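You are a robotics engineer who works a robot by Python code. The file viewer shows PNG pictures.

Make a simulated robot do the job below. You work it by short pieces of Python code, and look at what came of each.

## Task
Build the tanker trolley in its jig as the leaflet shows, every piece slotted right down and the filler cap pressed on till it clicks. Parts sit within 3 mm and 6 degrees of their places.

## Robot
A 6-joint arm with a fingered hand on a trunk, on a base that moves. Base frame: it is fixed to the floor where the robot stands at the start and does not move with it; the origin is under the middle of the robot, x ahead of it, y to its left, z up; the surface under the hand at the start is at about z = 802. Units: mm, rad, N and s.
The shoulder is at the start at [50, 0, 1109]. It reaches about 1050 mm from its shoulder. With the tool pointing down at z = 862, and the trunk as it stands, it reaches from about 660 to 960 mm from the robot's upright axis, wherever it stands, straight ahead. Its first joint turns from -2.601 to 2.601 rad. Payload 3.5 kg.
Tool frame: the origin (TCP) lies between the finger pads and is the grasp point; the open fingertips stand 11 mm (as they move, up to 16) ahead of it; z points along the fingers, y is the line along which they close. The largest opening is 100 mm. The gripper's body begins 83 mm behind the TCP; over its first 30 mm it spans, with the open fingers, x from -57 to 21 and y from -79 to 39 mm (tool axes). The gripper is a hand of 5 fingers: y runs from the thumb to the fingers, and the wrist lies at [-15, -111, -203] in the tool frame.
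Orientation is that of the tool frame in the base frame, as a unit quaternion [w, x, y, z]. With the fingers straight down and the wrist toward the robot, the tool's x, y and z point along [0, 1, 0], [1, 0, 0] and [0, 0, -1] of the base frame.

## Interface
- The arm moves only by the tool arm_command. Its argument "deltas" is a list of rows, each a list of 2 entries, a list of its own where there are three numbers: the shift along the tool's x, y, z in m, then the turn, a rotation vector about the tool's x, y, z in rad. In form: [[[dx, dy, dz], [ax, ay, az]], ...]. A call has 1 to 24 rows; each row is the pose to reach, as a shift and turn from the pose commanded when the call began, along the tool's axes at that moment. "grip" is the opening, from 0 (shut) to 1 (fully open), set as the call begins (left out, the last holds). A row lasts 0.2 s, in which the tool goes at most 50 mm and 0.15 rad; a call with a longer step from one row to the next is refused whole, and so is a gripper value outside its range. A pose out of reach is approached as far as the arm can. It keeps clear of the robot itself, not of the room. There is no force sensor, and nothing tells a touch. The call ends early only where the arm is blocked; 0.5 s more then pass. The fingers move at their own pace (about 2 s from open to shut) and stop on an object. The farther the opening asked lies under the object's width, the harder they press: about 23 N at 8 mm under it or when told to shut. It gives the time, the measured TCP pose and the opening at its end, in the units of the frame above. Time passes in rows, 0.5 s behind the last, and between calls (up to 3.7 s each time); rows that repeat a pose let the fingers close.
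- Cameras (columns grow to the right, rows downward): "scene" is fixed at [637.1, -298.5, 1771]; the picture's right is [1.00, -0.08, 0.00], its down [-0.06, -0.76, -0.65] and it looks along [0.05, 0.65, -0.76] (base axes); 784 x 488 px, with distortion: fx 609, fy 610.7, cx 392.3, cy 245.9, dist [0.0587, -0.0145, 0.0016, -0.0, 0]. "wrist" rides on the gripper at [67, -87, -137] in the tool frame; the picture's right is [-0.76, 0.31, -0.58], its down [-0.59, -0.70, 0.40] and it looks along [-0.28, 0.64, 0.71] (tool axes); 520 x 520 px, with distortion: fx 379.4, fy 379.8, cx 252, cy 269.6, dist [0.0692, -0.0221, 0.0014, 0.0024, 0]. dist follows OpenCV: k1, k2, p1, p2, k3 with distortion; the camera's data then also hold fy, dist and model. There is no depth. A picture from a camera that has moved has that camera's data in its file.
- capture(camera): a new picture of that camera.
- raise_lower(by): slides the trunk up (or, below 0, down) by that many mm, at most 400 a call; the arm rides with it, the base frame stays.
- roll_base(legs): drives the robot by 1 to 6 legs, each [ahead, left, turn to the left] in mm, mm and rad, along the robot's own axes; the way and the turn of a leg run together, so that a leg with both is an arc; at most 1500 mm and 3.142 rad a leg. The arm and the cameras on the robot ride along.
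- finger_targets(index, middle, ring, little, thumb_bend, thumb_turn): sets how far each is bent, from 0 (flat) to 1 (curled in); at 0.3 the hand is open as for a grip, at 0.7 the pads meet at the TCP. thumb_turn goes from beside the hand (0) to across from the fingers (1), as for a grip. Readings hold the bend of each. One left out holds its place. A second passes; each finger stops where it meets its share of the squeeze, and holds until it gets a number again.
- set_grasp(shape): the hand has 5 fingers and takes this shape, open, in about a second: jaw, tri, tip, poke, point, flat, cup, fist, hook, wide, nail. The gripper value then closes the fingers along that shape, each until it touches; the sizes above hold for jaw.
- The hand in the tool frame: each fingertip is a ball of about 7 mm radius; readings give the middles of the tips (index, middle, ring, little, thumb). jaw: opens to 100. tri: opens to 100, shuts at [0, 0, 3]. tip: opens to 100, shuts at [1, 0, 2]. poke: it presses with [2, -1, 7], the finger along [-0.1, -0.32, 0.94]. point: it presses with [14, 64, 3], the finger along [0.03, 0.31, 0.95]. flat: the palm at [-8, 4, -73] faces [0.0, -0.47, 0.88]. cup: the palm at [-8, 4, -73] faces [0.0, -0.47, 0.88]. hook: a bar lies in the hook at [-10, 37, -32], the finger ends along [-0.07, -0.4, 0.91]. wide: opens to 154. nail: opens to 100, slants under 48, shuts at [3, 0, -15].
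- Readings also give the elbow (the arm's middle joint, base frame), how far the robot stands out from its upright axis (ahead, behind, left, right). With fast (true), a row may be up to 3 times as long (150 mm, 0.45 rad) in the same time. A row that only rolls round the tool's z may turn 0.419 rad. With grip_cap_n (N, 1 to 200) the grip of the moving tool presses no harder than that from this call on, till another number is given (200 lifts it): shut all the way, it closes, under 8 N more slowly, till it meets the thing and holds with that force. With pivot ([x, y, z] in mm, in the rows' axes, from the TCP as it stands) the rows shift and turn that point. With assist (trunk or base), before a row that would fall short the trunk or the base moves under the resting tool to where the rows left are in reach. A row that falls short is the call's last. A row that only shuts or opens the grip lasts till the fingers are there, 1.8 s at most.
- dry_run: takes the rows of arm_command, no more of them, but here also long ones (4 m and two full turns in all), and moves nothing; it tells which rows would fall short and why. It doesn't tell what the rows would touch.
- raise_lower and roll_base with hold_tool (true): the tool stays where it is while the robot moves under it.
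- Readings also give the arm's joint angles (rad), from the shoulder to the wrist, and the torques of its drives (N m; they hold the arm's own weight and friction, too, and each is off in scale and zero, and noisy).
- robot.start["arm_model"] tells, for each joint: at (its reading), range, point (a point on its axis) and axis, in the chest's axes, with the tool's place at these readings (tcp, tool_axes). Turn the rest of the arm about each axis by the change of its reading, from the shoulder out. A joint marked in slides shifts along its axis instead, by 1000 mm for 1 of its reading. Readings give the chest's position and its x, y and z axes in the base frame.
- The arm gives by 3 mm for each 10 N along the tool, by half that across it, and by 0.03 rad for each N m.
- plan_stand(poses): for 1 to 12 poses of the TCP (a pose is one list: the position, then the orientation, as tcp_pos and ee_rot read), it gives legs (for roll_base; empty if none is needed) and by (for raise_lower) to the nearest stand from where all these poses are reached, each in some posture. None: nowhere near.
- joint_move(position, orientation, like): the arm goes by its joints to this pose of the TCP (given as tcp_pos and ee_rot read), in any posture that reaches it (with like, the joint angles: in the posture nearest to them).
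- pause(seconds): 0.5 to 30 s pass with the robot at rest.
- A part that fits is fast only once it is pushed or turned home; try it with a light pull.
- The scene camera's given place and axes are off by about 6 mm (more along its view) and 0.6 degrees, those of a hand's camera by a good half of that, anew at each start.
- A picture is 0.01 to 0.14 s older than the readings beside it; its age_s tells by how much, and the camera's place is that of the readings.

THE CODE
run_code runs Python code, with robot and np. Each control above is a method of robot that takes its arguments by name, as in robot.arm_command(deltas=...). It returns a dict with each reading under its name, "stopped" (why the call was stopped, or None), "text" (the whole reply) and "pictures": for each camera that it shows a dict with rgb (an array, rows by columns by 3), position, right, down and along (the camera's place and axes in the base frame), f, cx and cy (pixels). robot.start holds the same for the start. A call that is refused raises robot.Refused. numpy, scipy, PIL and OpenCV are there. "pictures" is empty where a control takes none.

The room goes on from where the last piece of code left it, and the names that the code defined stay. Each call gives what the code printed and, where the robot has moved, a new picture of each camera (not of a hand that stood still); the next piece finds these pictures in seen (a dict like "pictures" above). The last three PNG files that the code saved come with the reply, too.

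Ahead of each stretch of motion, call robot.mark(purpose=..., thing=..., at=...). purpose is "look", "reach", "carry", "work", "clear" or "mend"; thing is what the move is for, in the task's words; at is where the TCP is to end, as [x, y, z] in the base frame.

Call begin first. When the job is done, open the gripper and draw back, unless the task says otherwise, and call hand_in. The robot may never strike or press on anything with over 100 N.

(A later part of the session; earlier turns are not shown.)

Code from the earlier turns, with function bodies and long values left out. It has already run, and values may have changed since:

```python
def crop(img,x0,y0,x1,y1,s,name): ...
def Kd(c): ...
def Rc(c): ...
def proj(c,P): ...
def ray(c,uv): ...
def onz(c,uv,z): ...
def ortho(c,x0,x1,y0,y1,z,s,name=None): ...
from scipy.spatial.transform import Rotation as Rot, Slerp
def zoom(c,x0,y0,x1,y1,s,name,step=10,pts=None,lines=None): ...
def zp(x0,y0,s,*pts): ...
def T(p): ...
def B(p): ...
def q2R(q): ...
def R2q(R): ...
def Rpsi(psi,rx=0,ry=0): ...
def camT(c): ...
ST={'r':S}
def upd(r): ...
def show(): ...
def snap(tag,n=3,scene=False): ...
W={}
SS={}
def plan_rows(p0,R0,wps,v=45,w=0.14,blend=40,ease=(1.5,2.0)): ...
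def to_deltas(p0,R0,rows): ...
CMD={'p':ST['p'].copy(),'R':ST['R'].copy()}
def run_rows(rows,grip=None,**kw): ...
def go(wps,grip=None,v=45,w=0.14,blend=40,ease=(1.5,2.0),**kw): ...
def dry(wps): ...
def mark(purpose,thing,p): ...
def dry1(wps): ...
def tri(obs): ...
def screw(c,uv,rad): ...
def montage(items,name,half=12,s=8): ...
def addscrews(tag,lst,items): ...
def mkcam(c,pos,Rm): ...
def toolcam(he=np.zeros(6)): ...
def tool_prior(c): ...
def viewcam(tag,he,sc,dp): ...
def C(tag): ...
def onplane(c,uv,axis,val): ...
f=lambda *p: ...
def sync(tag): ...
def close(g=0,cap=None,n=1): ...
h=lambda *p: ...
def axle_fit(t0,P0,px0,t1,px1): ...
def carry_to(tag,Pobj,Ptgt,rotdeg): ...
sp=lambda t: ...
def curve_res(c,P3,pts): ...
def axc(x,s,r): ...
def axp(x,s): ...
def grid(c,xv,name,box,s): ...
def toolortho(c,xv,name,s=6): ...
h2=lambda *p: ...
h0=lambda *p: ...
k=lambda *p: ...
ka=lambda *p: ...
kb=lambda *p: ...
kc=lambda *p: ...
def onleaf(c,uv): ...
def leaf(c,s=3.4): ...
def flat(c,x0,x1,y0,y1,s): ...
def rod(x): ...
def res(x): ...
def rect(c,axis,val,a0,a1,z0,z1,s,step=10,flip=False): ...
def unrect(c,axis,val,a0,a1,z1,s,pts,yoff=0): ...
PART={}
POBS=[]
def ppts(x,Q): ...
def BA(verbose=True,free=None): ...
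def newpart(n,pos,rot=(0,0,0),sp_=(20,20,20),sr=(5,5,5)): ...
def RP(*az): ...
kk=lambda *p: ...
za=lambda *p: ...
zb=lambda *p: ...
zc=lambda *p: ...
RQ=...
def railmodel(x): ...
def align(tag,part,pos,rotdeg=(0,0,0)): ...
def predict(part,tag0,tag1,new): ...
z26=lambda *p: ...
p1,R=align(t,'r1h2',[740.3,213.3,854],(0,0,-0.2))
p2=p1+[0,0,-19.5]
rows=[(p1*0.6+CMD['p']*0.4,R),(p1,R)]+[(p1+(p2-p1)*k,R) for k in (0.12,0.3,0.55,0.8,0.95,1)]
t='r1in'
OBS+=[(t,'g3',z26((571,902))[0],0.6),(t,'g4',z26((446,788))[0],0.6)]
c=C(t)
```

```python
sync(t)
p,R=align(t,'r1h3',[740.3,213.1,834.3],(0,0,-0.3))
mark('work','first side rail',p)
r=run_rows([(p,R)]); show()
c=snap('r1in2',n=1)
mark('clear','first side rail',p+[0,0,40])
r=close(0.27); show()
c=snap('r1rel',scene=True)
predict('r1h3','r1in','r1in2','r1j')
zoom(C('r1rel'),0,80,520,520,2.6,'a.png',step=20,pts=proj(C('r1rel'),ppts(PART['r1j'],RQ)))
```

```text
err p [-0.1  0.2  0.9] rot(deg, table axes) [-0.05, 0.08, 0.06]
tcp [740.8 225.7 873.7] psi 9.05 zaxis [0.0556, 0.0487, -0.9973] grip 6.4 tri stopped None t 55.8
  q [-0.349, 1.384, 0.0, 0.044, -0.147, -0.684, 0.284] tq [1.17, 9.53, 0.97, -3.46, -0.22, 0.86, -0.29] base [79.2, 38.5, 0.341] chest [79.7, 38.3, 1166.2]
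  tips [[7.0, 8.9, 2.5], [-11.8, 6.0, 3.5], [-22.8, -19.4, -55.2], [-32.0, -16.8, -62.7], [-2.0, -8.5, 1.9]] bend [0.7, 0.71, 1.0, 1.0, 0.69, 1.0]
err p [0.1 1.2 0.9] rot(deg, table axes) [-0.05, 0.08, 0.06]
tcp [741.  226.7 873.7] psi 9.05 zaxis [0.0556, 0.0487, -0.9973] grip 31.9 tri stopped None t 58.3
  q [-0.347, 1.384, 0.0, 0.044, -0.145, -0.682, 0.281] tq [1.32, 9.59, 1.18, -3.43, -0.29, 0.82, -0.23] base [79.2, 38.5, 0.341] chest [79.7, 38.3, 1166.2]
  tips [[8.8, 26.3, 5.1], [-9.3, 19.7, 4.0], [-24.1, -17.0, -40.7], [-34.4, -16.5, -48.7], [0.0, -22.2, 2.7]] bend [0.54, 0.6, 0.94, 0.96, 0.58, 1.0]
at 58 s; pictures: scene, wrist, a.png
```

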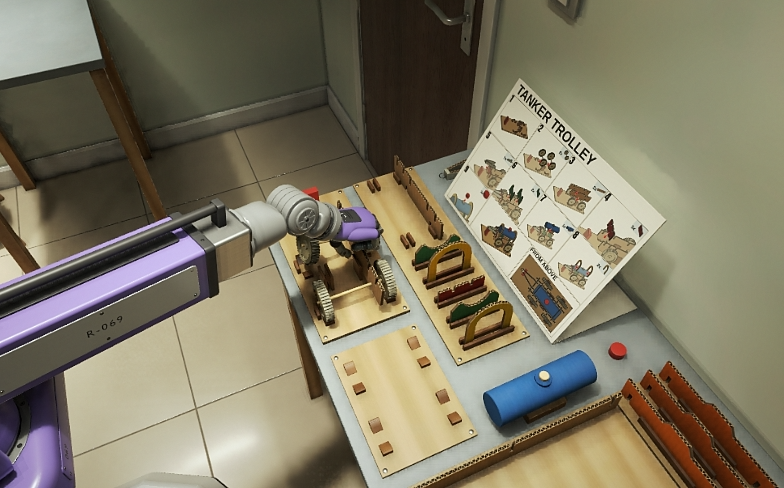

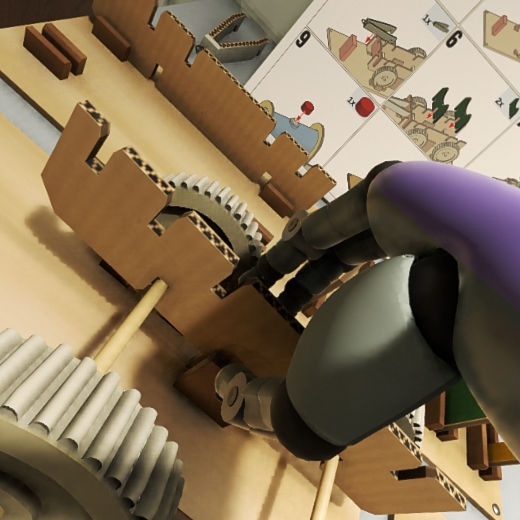

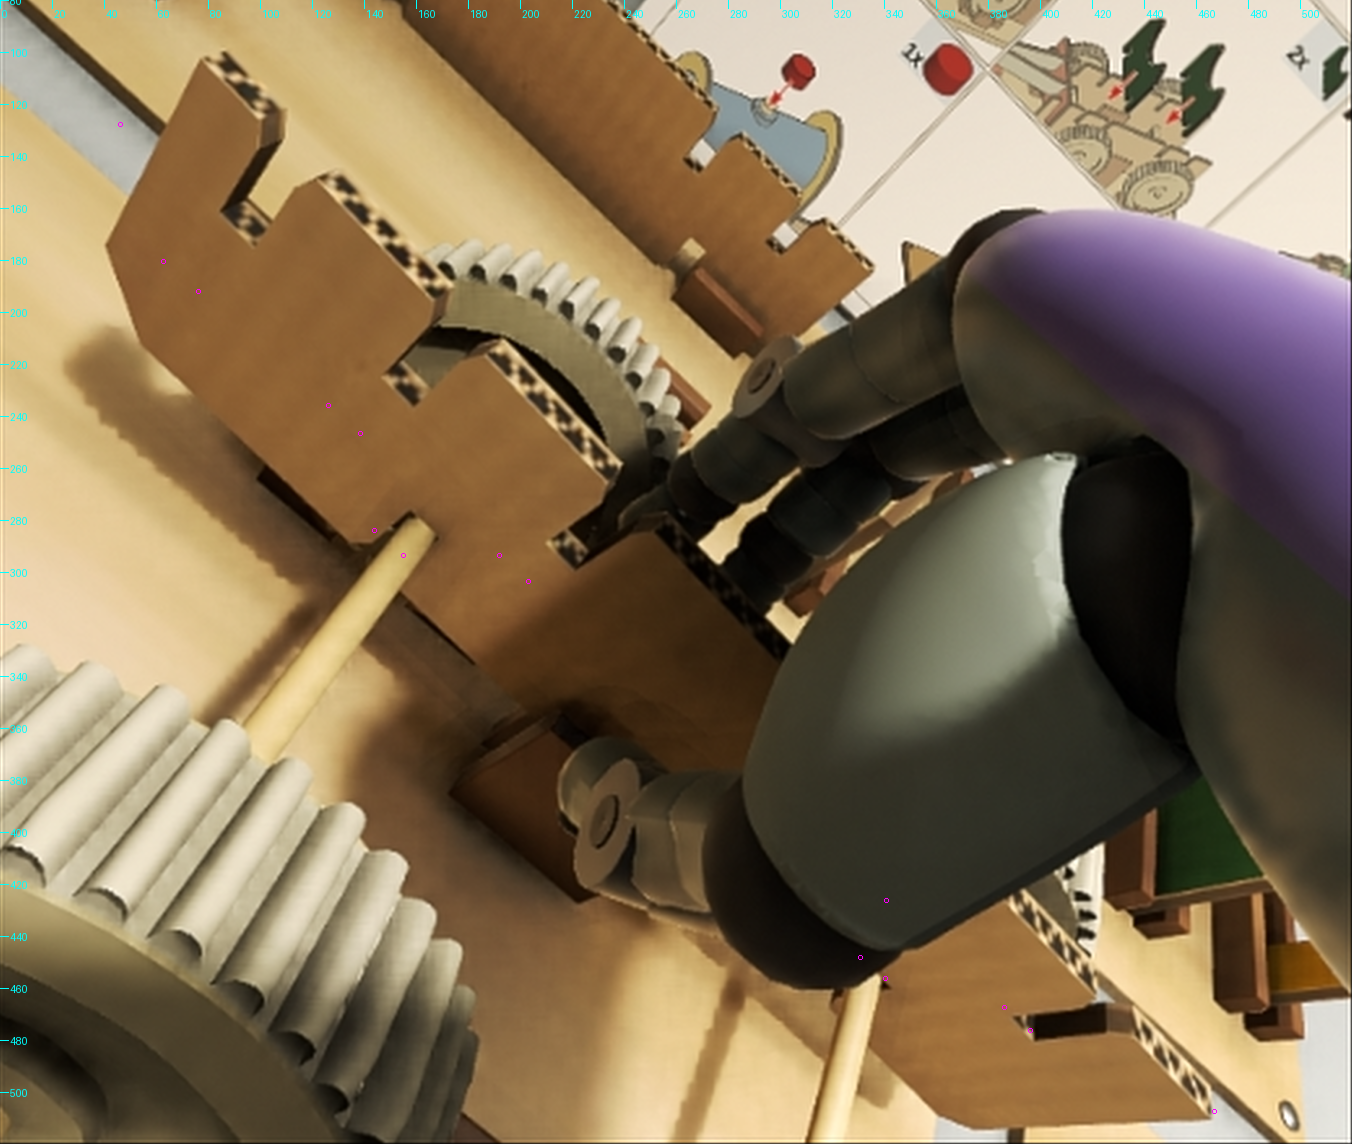

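```python
t='r1rel'
OBS+=[(t,'P3',z26((1289,1115))[0],0.5),(t,'g4',z26((448,792))[0],0.7)]
POBS.append((t,'r2rack',RP((-38.75,35),(-45.25,35),(-105,52)),z26((684,158),(700,173),(868,273)),0.8))
newpart('r1x',[741,213,838],sr=(10,10,10))
POBS.append((t,'r1x',RQ[[0,1,2,3,4,5,6,7,8,12,13,14]],z26((201,62),(219,211),(256,247),(383,376),(415,407),(413,511),(438,537),(546,543),(577,569),(1011,1017),(1035,1041),(1212,1119)),0.5))
BA(free=[t,'r1x']); c=C(t)
print('tips',ppts(np.r_[c['tp'],Rot.from_matrix(c['tR']).as_rotvec()],ST['r']['fingertips']))
zoom(SS[t],275,205,410,335,8,'a.png')
zoom(c,0,0,520,520,2.2,'b.png')
```

```text
r1rel {'g4': [0.5, -0.9]}
r1rel r2rack [-0.7, 0.3, -1.1, 0.4, 0.6, 0.9]
r1rel r1x [-0.3, -0.1, 0.8, 0.4, -0.1, -0.1, 0.2, -0.2, -0.2, -0.1, -0.9, -0.1, 0.2, 0.4, 0.7, -0.6, -0.5, 0.4, 0.6, -0.1, 0.2, -0.3, -0.6, 0.3]
cost 12.2
views {'r1rel': [0.4, -0.5, -0.4]}
r1x [739.6 212.5 840.1] [4.84, 4.35, -0.69] sd [0.5 0.3 0.4] [0.14, 0.49, 0.13]
tips [[766.1 238.4 869.6]
 [762.4 219.5 869.6]
 [726.  197.  911.3]
 [727.7 186.6 918.9]
 [719.5 222.1 868.6]]
at 58 s; pictures: a.png, b.png
```

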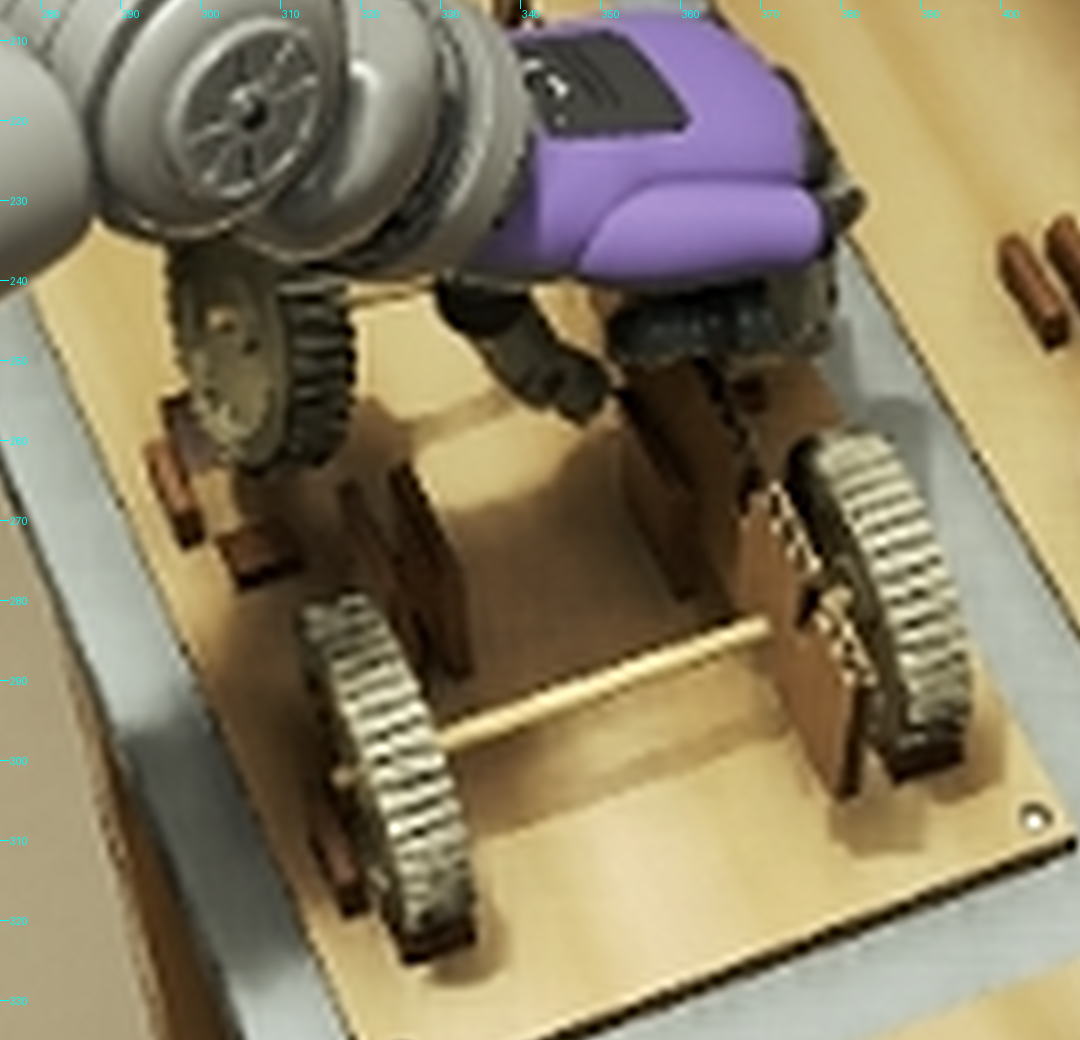

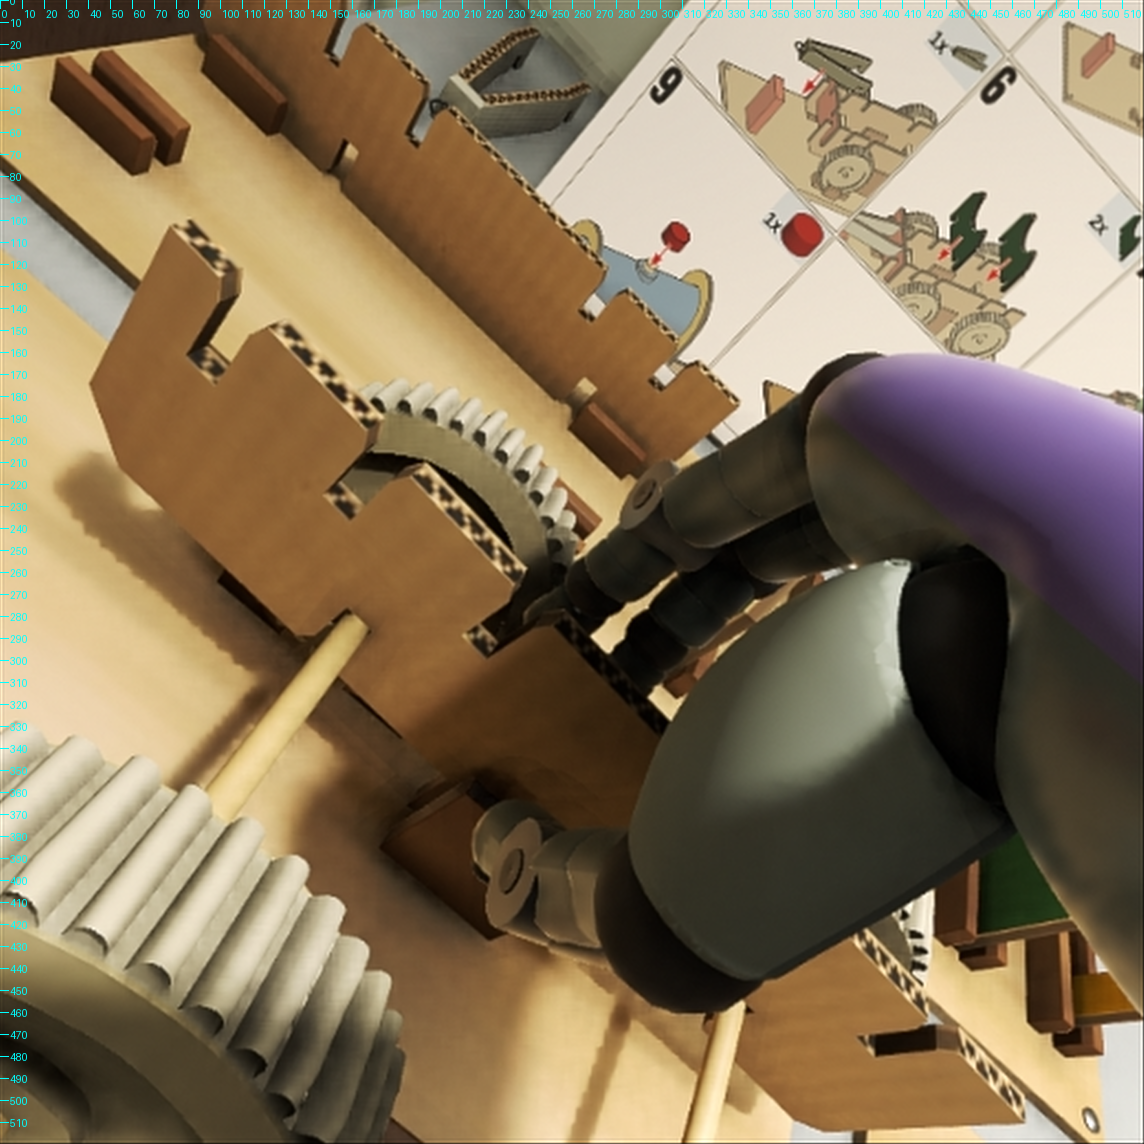

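```python
sync('r1rel')
p=CMD['p']+[0,-9,0]
mark('mend','first axle',p)
r=run_rows([(CMD['p']+(p-CMD['p'])*k,CMD['R'].copy()) for k in (0,0.15,0.45,0.8,1)],grip=0.13); show()
t='r1back'; c=snap(t,scene=True)
zoom(SS[t],275,205,410,335,8,'a.png')
zoom(C(t),0,80,520,520,2.6,'b.png',step=20,pts=proj(C(t),ppts(np.array([740.3,213.1,835.2,0,0,0]),RQ)))
```

```text
err p [-0.8  0.6 -1.2] rot(deg, table axes) [0.05, 0.0, 0.09]
tcp [740.5 217.  871.5] psi 9.05 zaxis [0.0556, 0.0487, -0.9973] grip 14.1 tri stopped None t 60.6
  q [-0.333, 1.381, 0.0, 0.042, -0.129, -0.677, 0.258] tq [1.42, 9.68, 1.14, -3.91, -0.2, 0.79, -0.25] base [79.2, 38.5, 0.343] chest [80.6, 37.5, 1165.7]
  tips [[7.7, 12.7, 2.9], [-9.0, 13.9, 3.9], [-24.1, -17.0, -40.7], [-32.9, -14.9, -49.7], [-0.4, -14.8, 2.8]] bend [0.66, 0.64, 0.94, 0.96, 0.65, 1.0]
at 61 s; pictures: scene, wrist, a.png, b.png
```

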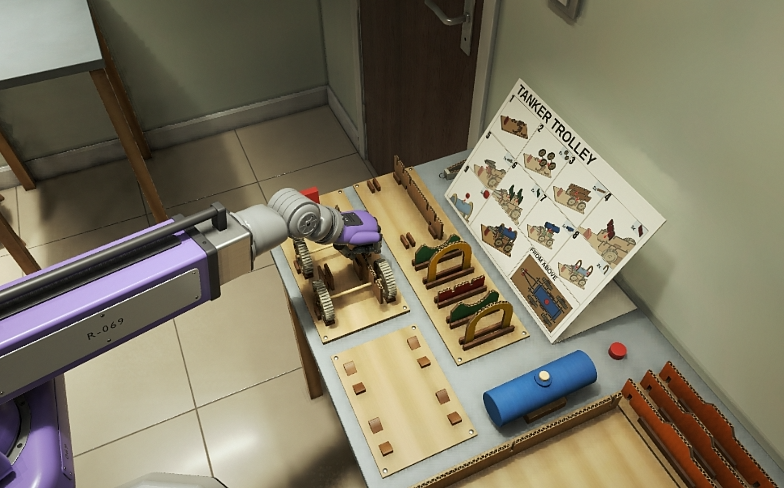

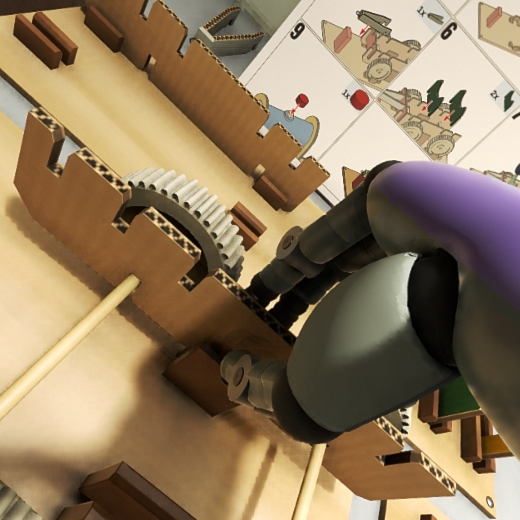

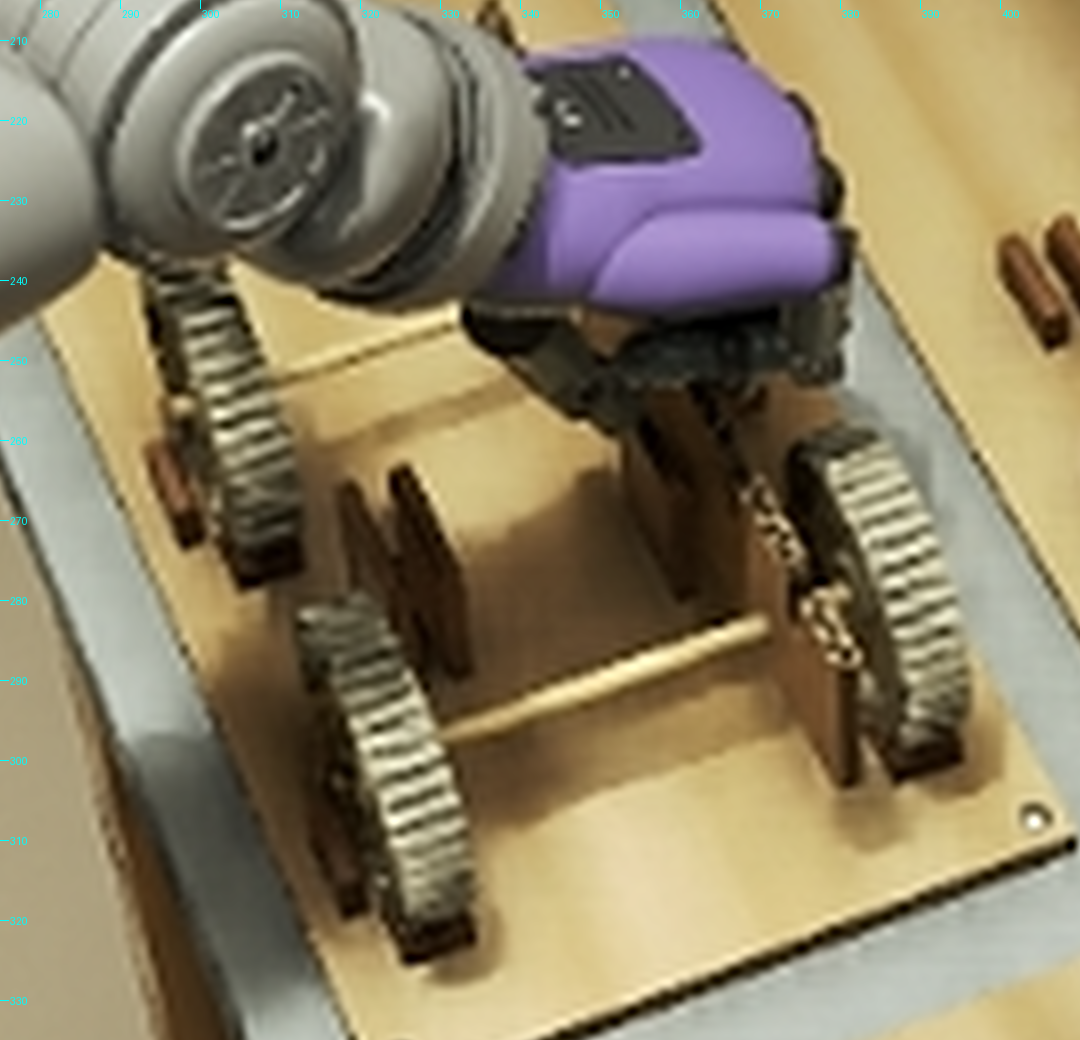

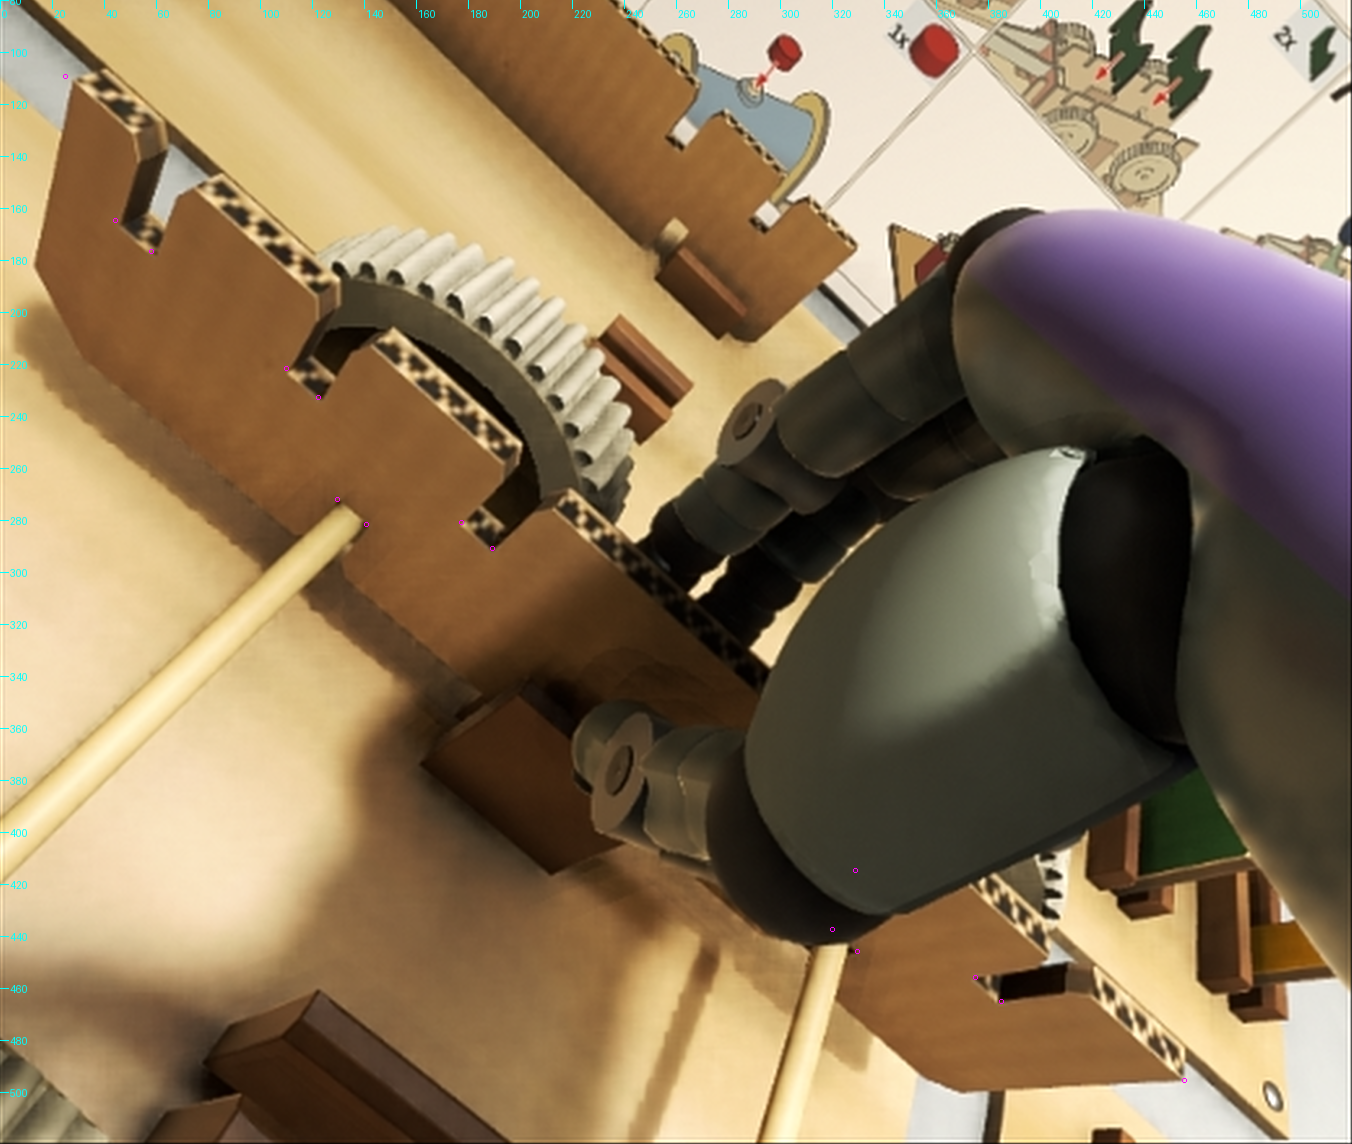

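```python
t='r1back'
OBS+=[(t,'P3',z26((1273,1096))[0],0.5),(t,'g4',z26((420,765))[0],0.7),(t,'g3',z26((552,876))[0],0.7)]
POBS.append((t,'r2rack',RP((-38.75,35),(-45.25,35),(-105,52)),z26((667,135),(683,151),(853,250)),0.8))
newpart('r1j',[740,213,835.3],sr=(10,10,10))
POBS.append((t,'r1j',RQ[[0,1,2,3,4,5,7,8,12,13,14]],z26((75,84),(121,224),(156,256),(287,372),(321,400),(338,501),(461,523),(492,550),(974,978),(1000,1003),(1184,1080)),0.5))
BA(free=[t,'r1j'])
sync(t); p0=CMD['p'].copy()
g=np.array([925.4,333,846])
mark('clear','first side rail',p0+[0,0,45])
wps=[(p0+[1,0,48],CMD['R'].copy(),25),(g+[-12,-8,72],Rpsi(0)),(g+[0,0,34],Rpsi(0),25)]
print(dry1(wps))
mark('reach','second side rail',g+[0,0,34])
r=go(wps,blend=25); show()
t='r2pre'; c=snap(t,scene=True)
zoom(C(t),0,0,520,520,2.2,'a.png',step=20,pts=proj(C(t),ppts(PART['r2rack'],RQ)))
zoom(SS[t],275,205,410,335,8,'b.png')
```

```text
r1back {'g4': [0.5, -1.6]}
r1back r2rack [-0.7, 0.4, -1.0, 0.2, 0.2, 1.3]
r1back r1j [-0.2, -0.3, -0.0, 0.7, 0.0, 0.1, 0.5, -0.3, -0.1, -0.2, -0.1, 0.2, 0.2, -0.0, -0.2, -0.3, 0.0, 0.3, 0.1, -0.3, -0.2, 0.1]
cost 9.1
views {'r1back': [-0.0, 0.1, -0.4]}
r1j [740.1 212.7 833.7] [-0.51, 1.12, -0.56] sd [0.4 0.3 0.4] [0.15, 0.48, 0.12]
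every row is in reach
err p [-0.3 -0.1  0.1] rot(deg, table axes) [0.28, 0.2, -0.01]
tcp [925.1 332.9 880.1] psi -0.01 zaxis [-0.0035, 0.0049, -1.0] grip 14.1 tri stopped None t 63.3
  q [-0.428, 1.461, 0.0, 0.269, -0.321, -0.887, 0.56] tq [0.45, 14.35, 1.16, -2.58, -0.46, 0.51, -0.19] base [79.2, 38.5, 0.343] chest [80.9, 39.0, 1165.7]
  tips [[7.7, 12.7, 2.9], [-9.0, 13.9, 3.9], [-24.1, -17.0, -40.7], [-32.9, -14.9, -49.7], [-0.4, -14.8, 2.8]] bend [0.66, 0.64, 0.94, 0.96, 0.65, 1.0]
at 63 s; pictures: scene, wrist, a.png, b.png
```

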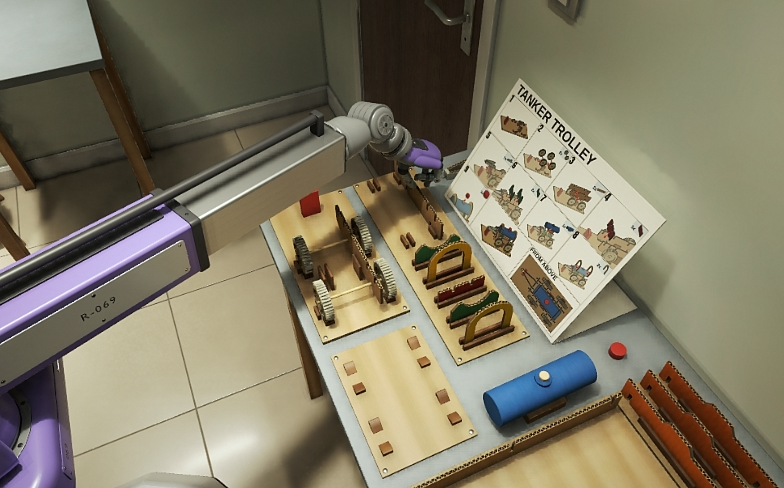

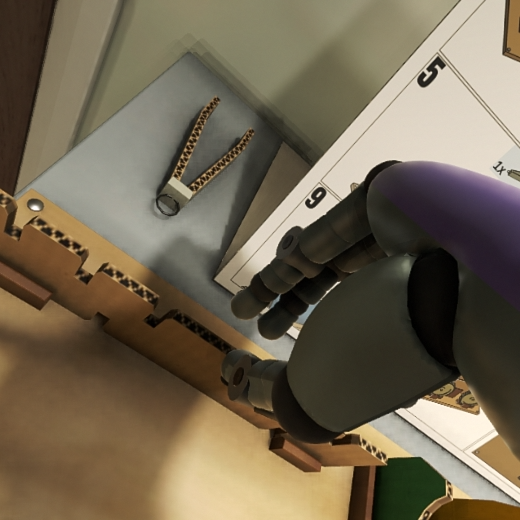

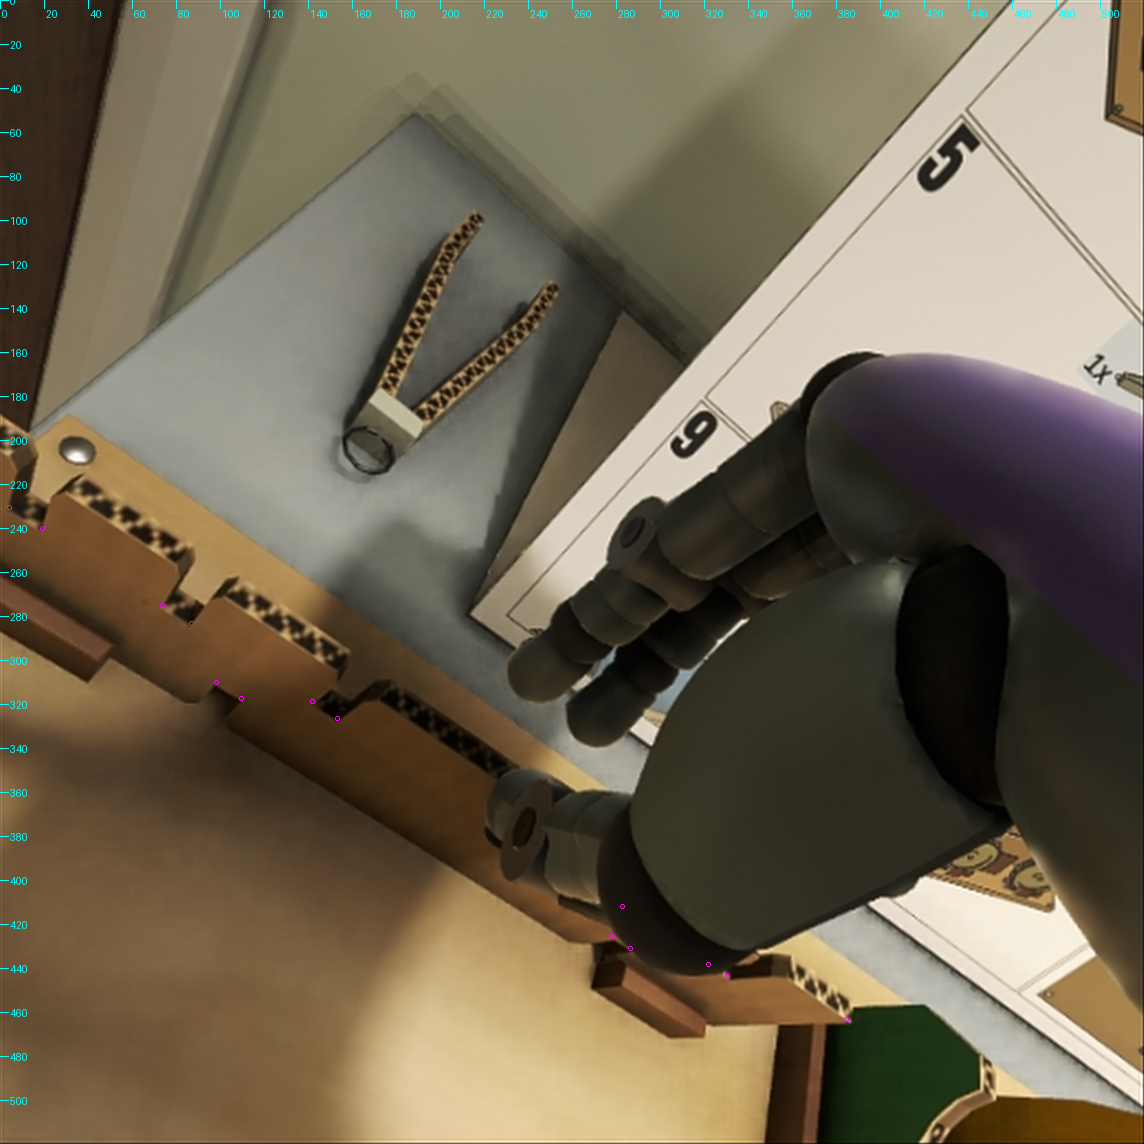

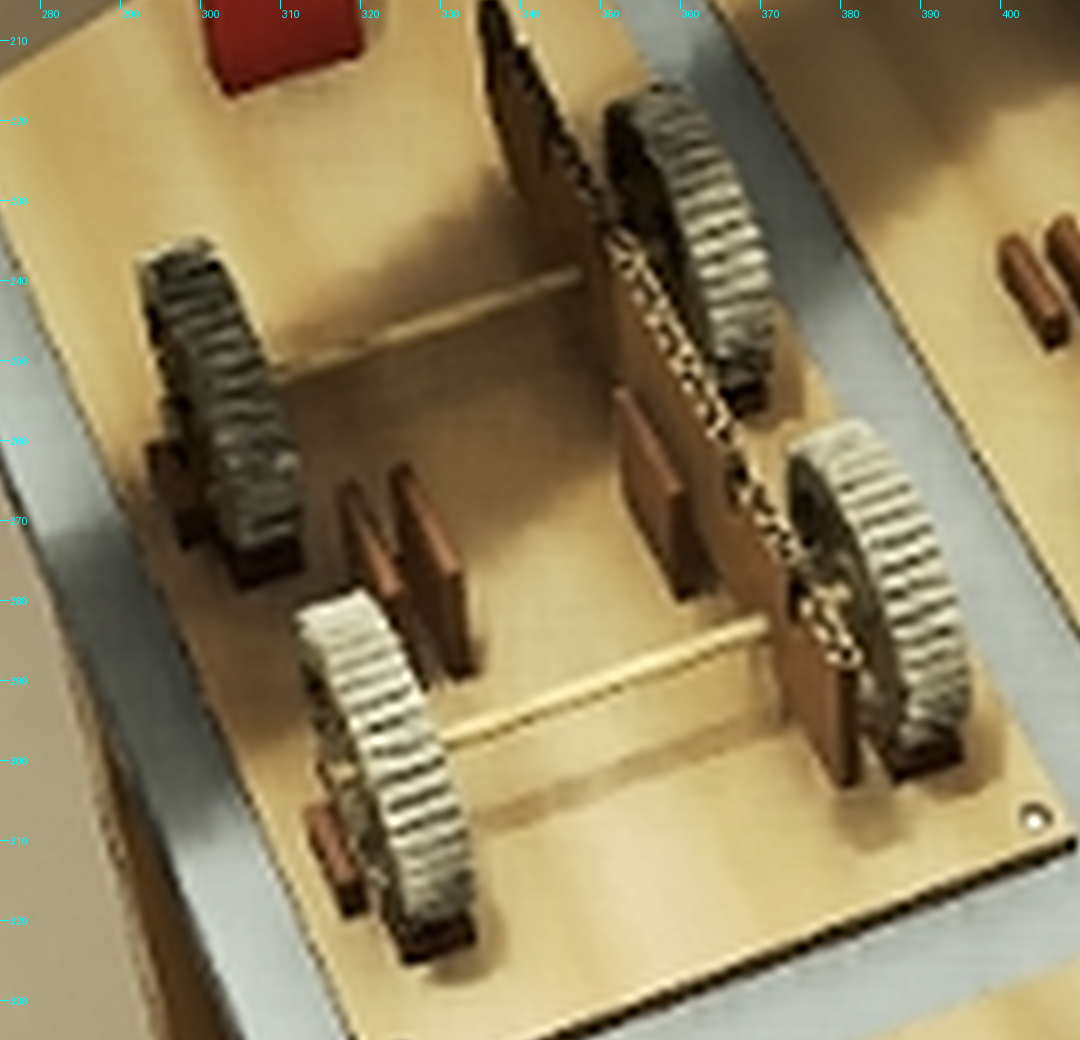

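```python
t='r2pre'
OBS+=[(t,'P1',h0((77,450))[0],0.5)]
POBS.append((t,'r2rack',RQ[[2,3,4,5,6,7,8,14]],h0((43,530),(163,607),(193,625),(216,684),(241,699),(313,703),(338,720),(849,1023)),0.6))
BA(free=[t]); sync(t); print(CMD['p'])
g=np.array([925.0,333,846])
mark('reach','second side rail',g)
r=go([(g,Rpsi(0),16)])
r=close(0,16,n=6); show()
tp=np.array(ST['r']['fingertips'])
if abs(tp[0,1]-tp[1,1])<4.5 and ST['r']['bend'][2]>0.97:
    mark('carry','second side rail',g+[-20,-15,100])
    r=go([(g+[0,0,14],Rpsi(0),10),(g+[0,0,45],Rpsi(0),25),(g+[-25,-15,100],Rpsi(0),35)],blend=15); show()
t='r2lift'; c=snap(t,scene=True)
zoom(C(t),0,80,520,520,2.6,'a.png',step=20)
```

```text
r2pre {'P1': [0.9, 1.6]}
r2pre r2rack [-0.5, -0.4, -0.3, -0.4, -0.8, -0.2, 0.1, -0.2, 0.3, 0.2, 0.1, 0.2, 0.2, -0.1, -0.2, -0.2]
cost 8.3
views {'r2pre': [0.6, 0.2, -0.8]}
[926.2 332.7 879. ]
err p [-0.1 -1.9  2.8] rot(deg, table axes) [-0.08, -0.48, -0.01]
err p [-0.1 -2.   2.8] rot(deg, table axes) [-0.08, -0.48, -0.01]
tcp [924.9 331.  848.8] psi -0.01 zaxis [0.0084, -0.0015, -1.0] grip 1.4 tri stopped None t 66.7
  q [-0.431, 1.419, 0.0, 0.271, -0.344, -0.843, 0.585] tq [0.57, 13.7, 0.92, -3.24, -0.37, 0.53, -0.17] base [79.2, 38.5, 0.341] chest [81.0, 39.0, 1165.7]
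  tips [[9.4, 6.9, 2.1], [-5.9, 6.7, 4.6], [-23.0, -19.0, -46.9], [-31.1, -17.9, -56.7], [0.7, -9.1, 1.2]] bend [0.7, 0.7, 0.97, 1.0, 0.68, 1.0]
at 67 s; pictures: scene, wrist, a.png
```

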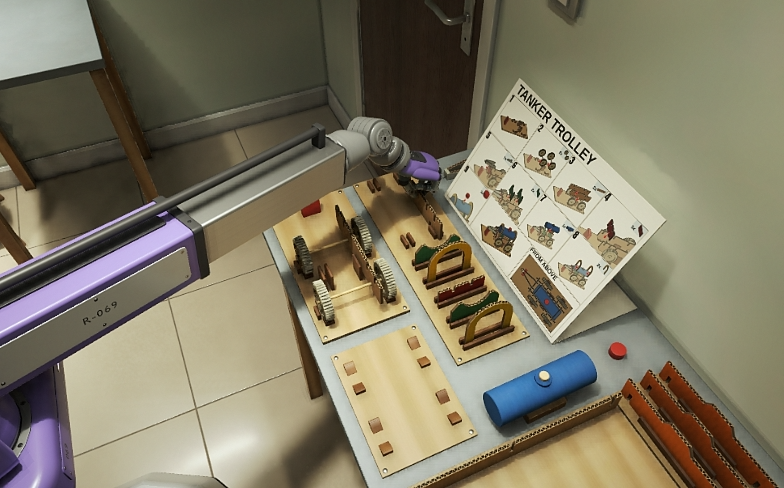

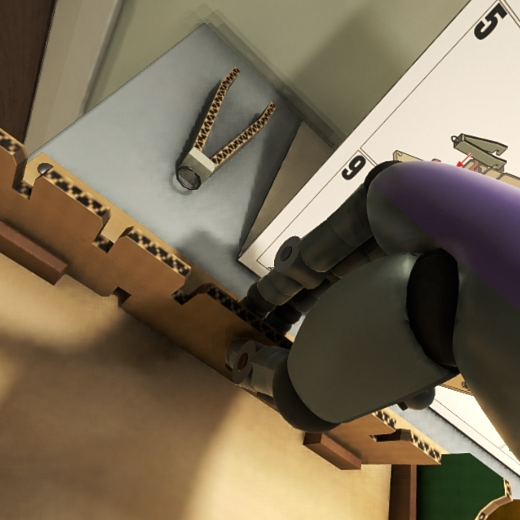

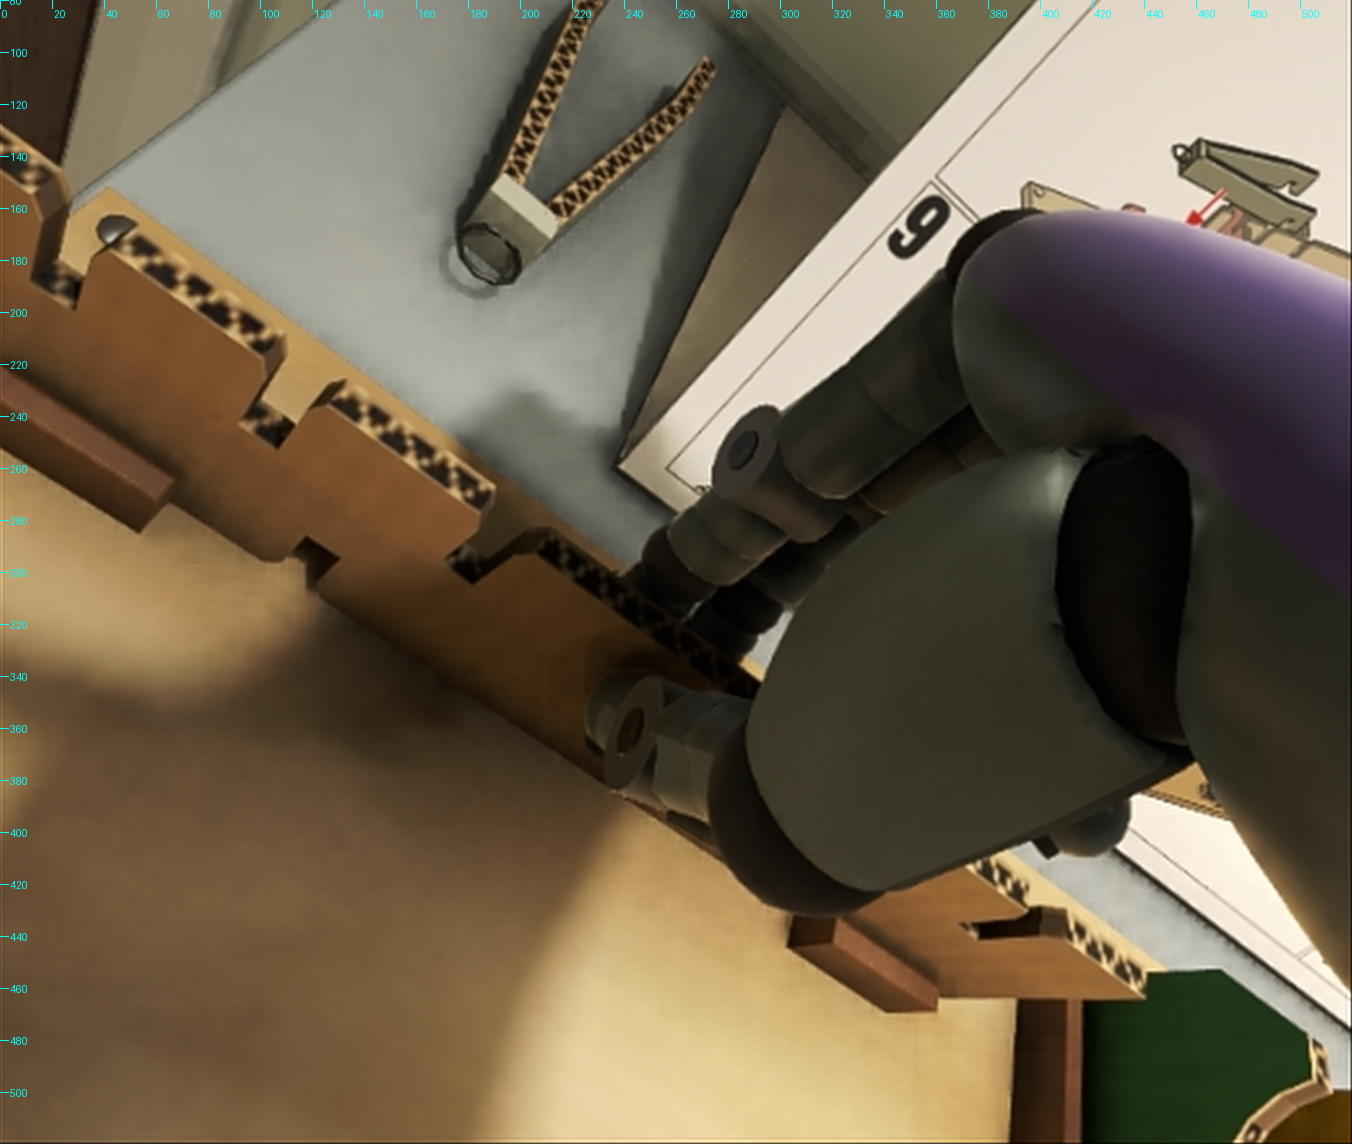

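```python
mark('carry','second side rail',g+[-90,-35,105])
r=go([(g+[0,0,12],Rpsi(0),8),(g+[0,0,45],Rpsi(0),25),(g+[-30,-10,100],Rpsi(0),35),(g+[-90,-35,105],Rpsi(0),35)],blend=15); show()
t='r2lift'; c=snap(t,scene=True)
zoom(C(t),0,80,520,520,2.6,'a.png',step=20)
```

```text
err p [-0.2 -0.6  1.7] rot(deg, table axes) [-0.08, -0.48, -0.01]
tcp [834.8 297.4 952.7] psi -0.01 zaxis [0.0084, -0.0015, -1.0] grip 0.0 tri stopped None t 69.0
  q [-0.442, 1.555, 0.0, 0.166, -0.316, -0.976, 0.541] tq [1.46, 12.31, 1.09, -0.47, -0.33, 0.56, -0.28] base [79.2, 38.5, 0.341] chest [80.7, 38.9, 1165.7]
  tips [[8.5, 5.2, 2.6], [-9.2, 6.0, 3.4], [-23.4, -19.5, -55.3], [-31.8, -16.7, -62.2], [0.3, -9.2, 3.9]] bend [0.7, 0.7, 1.0, 1.0, 0.69, 1.0]
at 69 s; pictures: scene, wrist, a.png
```

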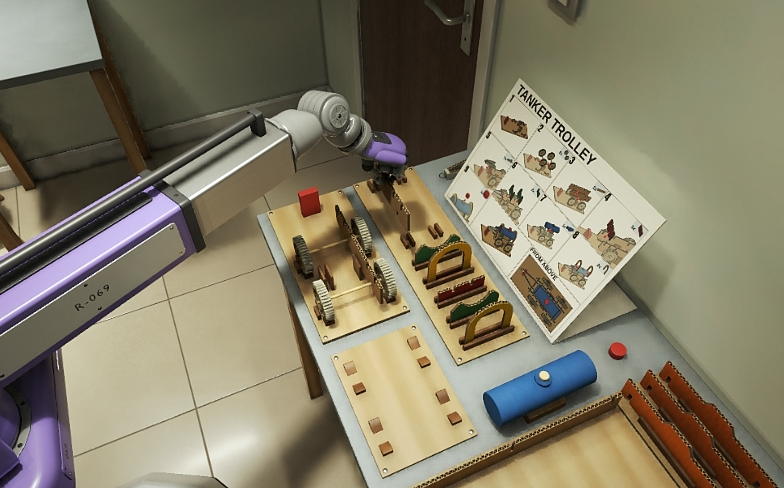

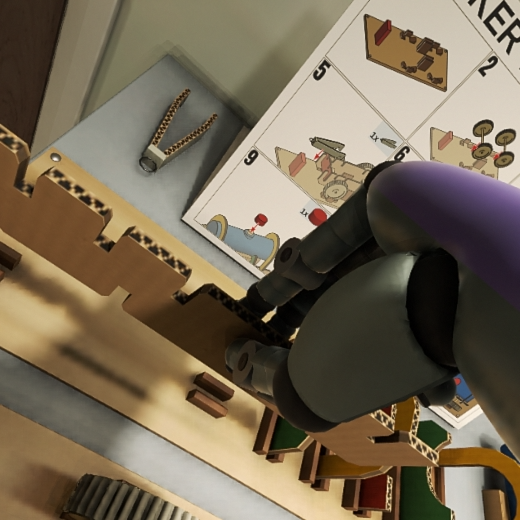

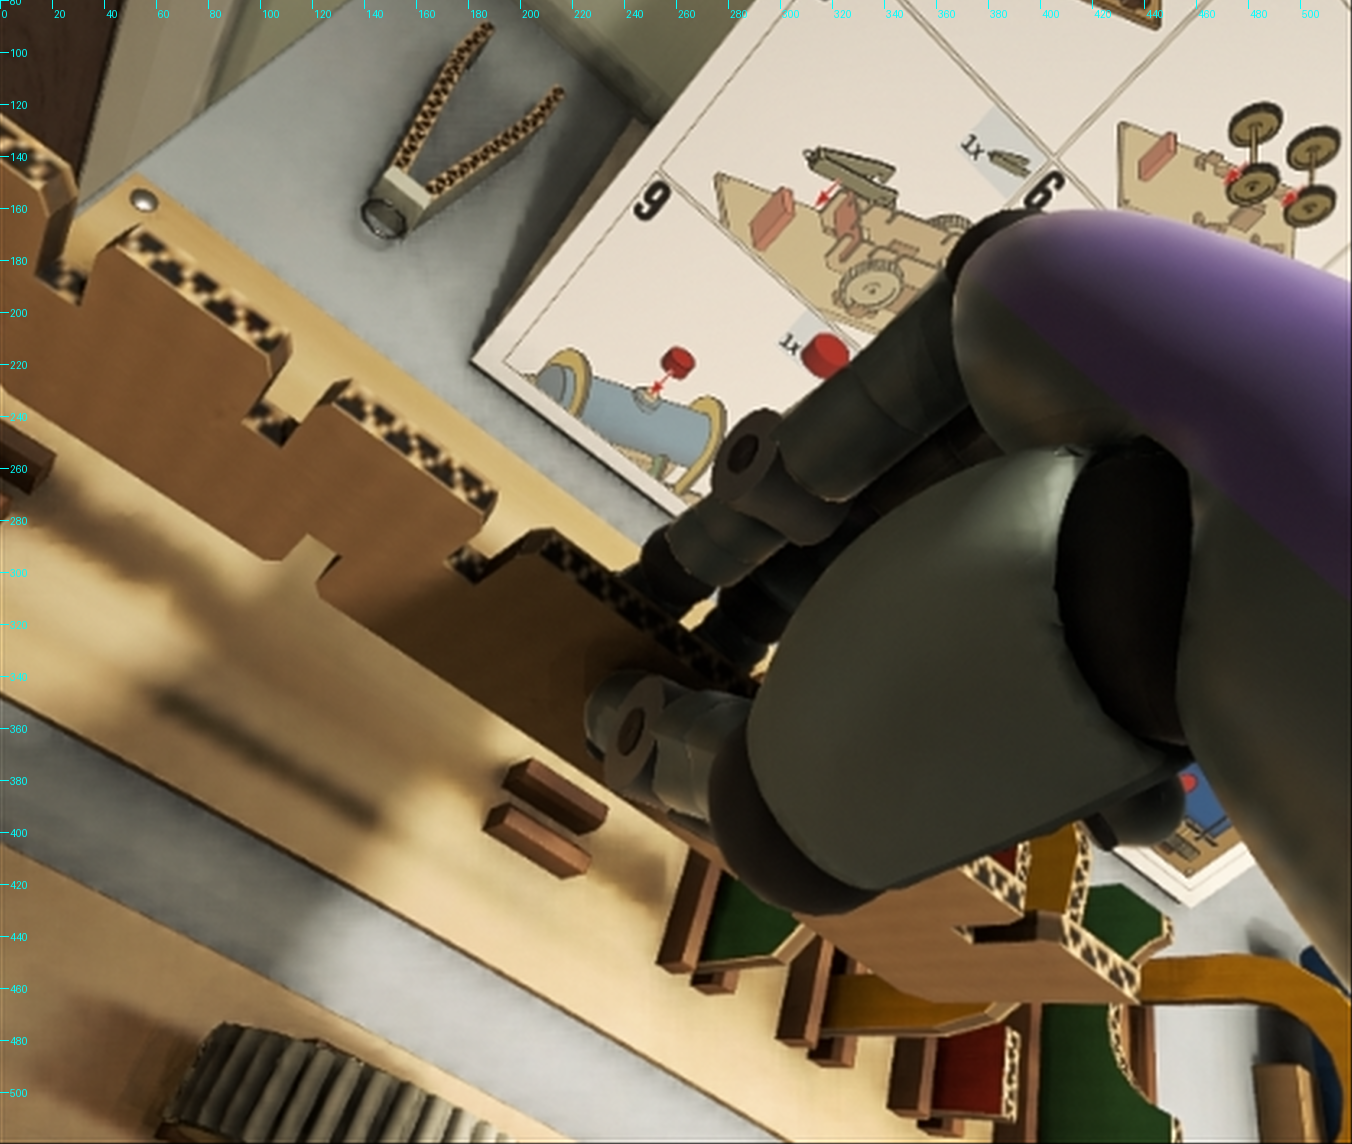

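```python
t='r2lift'
OBS+=[(t,'P1',z26((144,200))[0],0.5),(t,'h1',z26((562,879))[0],0.7),(t,'h2',z26((481,829))[0],0.7)]
newpart('r2h',[835,292,910],sr=(10,10,10))
POBS.append((t,'r2h',RQ[[1,2,3,4,5,6,7,8,12,13,14]],z26((35,273),(79,307),(243,421),(282,449),(308,532),(342,556),(443,561),(478,586),(950,926),(973,943),(1140,1003)),0.5))
BA(free=[t,'r2h'])
mark('carry','second side rail',[668,218,905])
r=upd(robot.roll_base(legs=[[-10,-55,0]])); show()
t1='r2base'; c=snap(t1,n=1); W[t1]['sig']=(2,0.004)
predict('r2h',t,t1,'r2hb'); sync(t1)
p,R=align(t1,'r2hb',[668.4,213.0,861],(0,0,-0.2)); print(p,np.degrees(Rot.from_matrix(R@Rpsi(0).T).as_rotvec()))
wps=[(p+[6,0,46],R,35),(p,R,20)]
print(dry1(wps))
```

```text
r2lift r2h [-0.4, 0.6, 0.1, -0.4, 0.2, -0.1, -0.0, -0.5, 0.4, 0.6, 0.1, 0.1, 0.2, 0.2, -0.6, -0.5, 0.5, 0.0, 0.5, -0.1, -1.3, 0.2]
cost 10.1
views {'r2lift': [-0.5, 0.4, -1.0]}
r2h [833.8 293.5 911.8] [0.95, -1.91, -0.34] sd [0.5 0.3 0.6] [0.19, 0.54, 0.13]
tcp [824.3 245.4 952.2] psi -0.01 zaxis [0.0056, -0.001, -1.0] grip 0.1 tri stopped None t 70.1
  q [-0.442, 1.555, 0.0, 0.166, -0.316, -0.976, 0.541] tq [1.56, 12.45, 1.39, -0.61, -0.48, 0.53, -0.19] base [89.0, -18.5, 0.341] chest [90.7, -16.2, 1165.9]
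  tips [[8.5, 5.2, 2.6], [-9.2, 6.0, 3.4], [-23.4, -19.5, -55.3], [-30.5, -16.6, -62.8], [-0.4, -9.5, 1.8]] bend [0.7, 0.7, 1.0, 1.0, 0.69, 1.0]
[670.2 218.1 901.4] [-1.   1.5  0.1]
every row is in reach
at 70 s; pictures: scene, wrist
```

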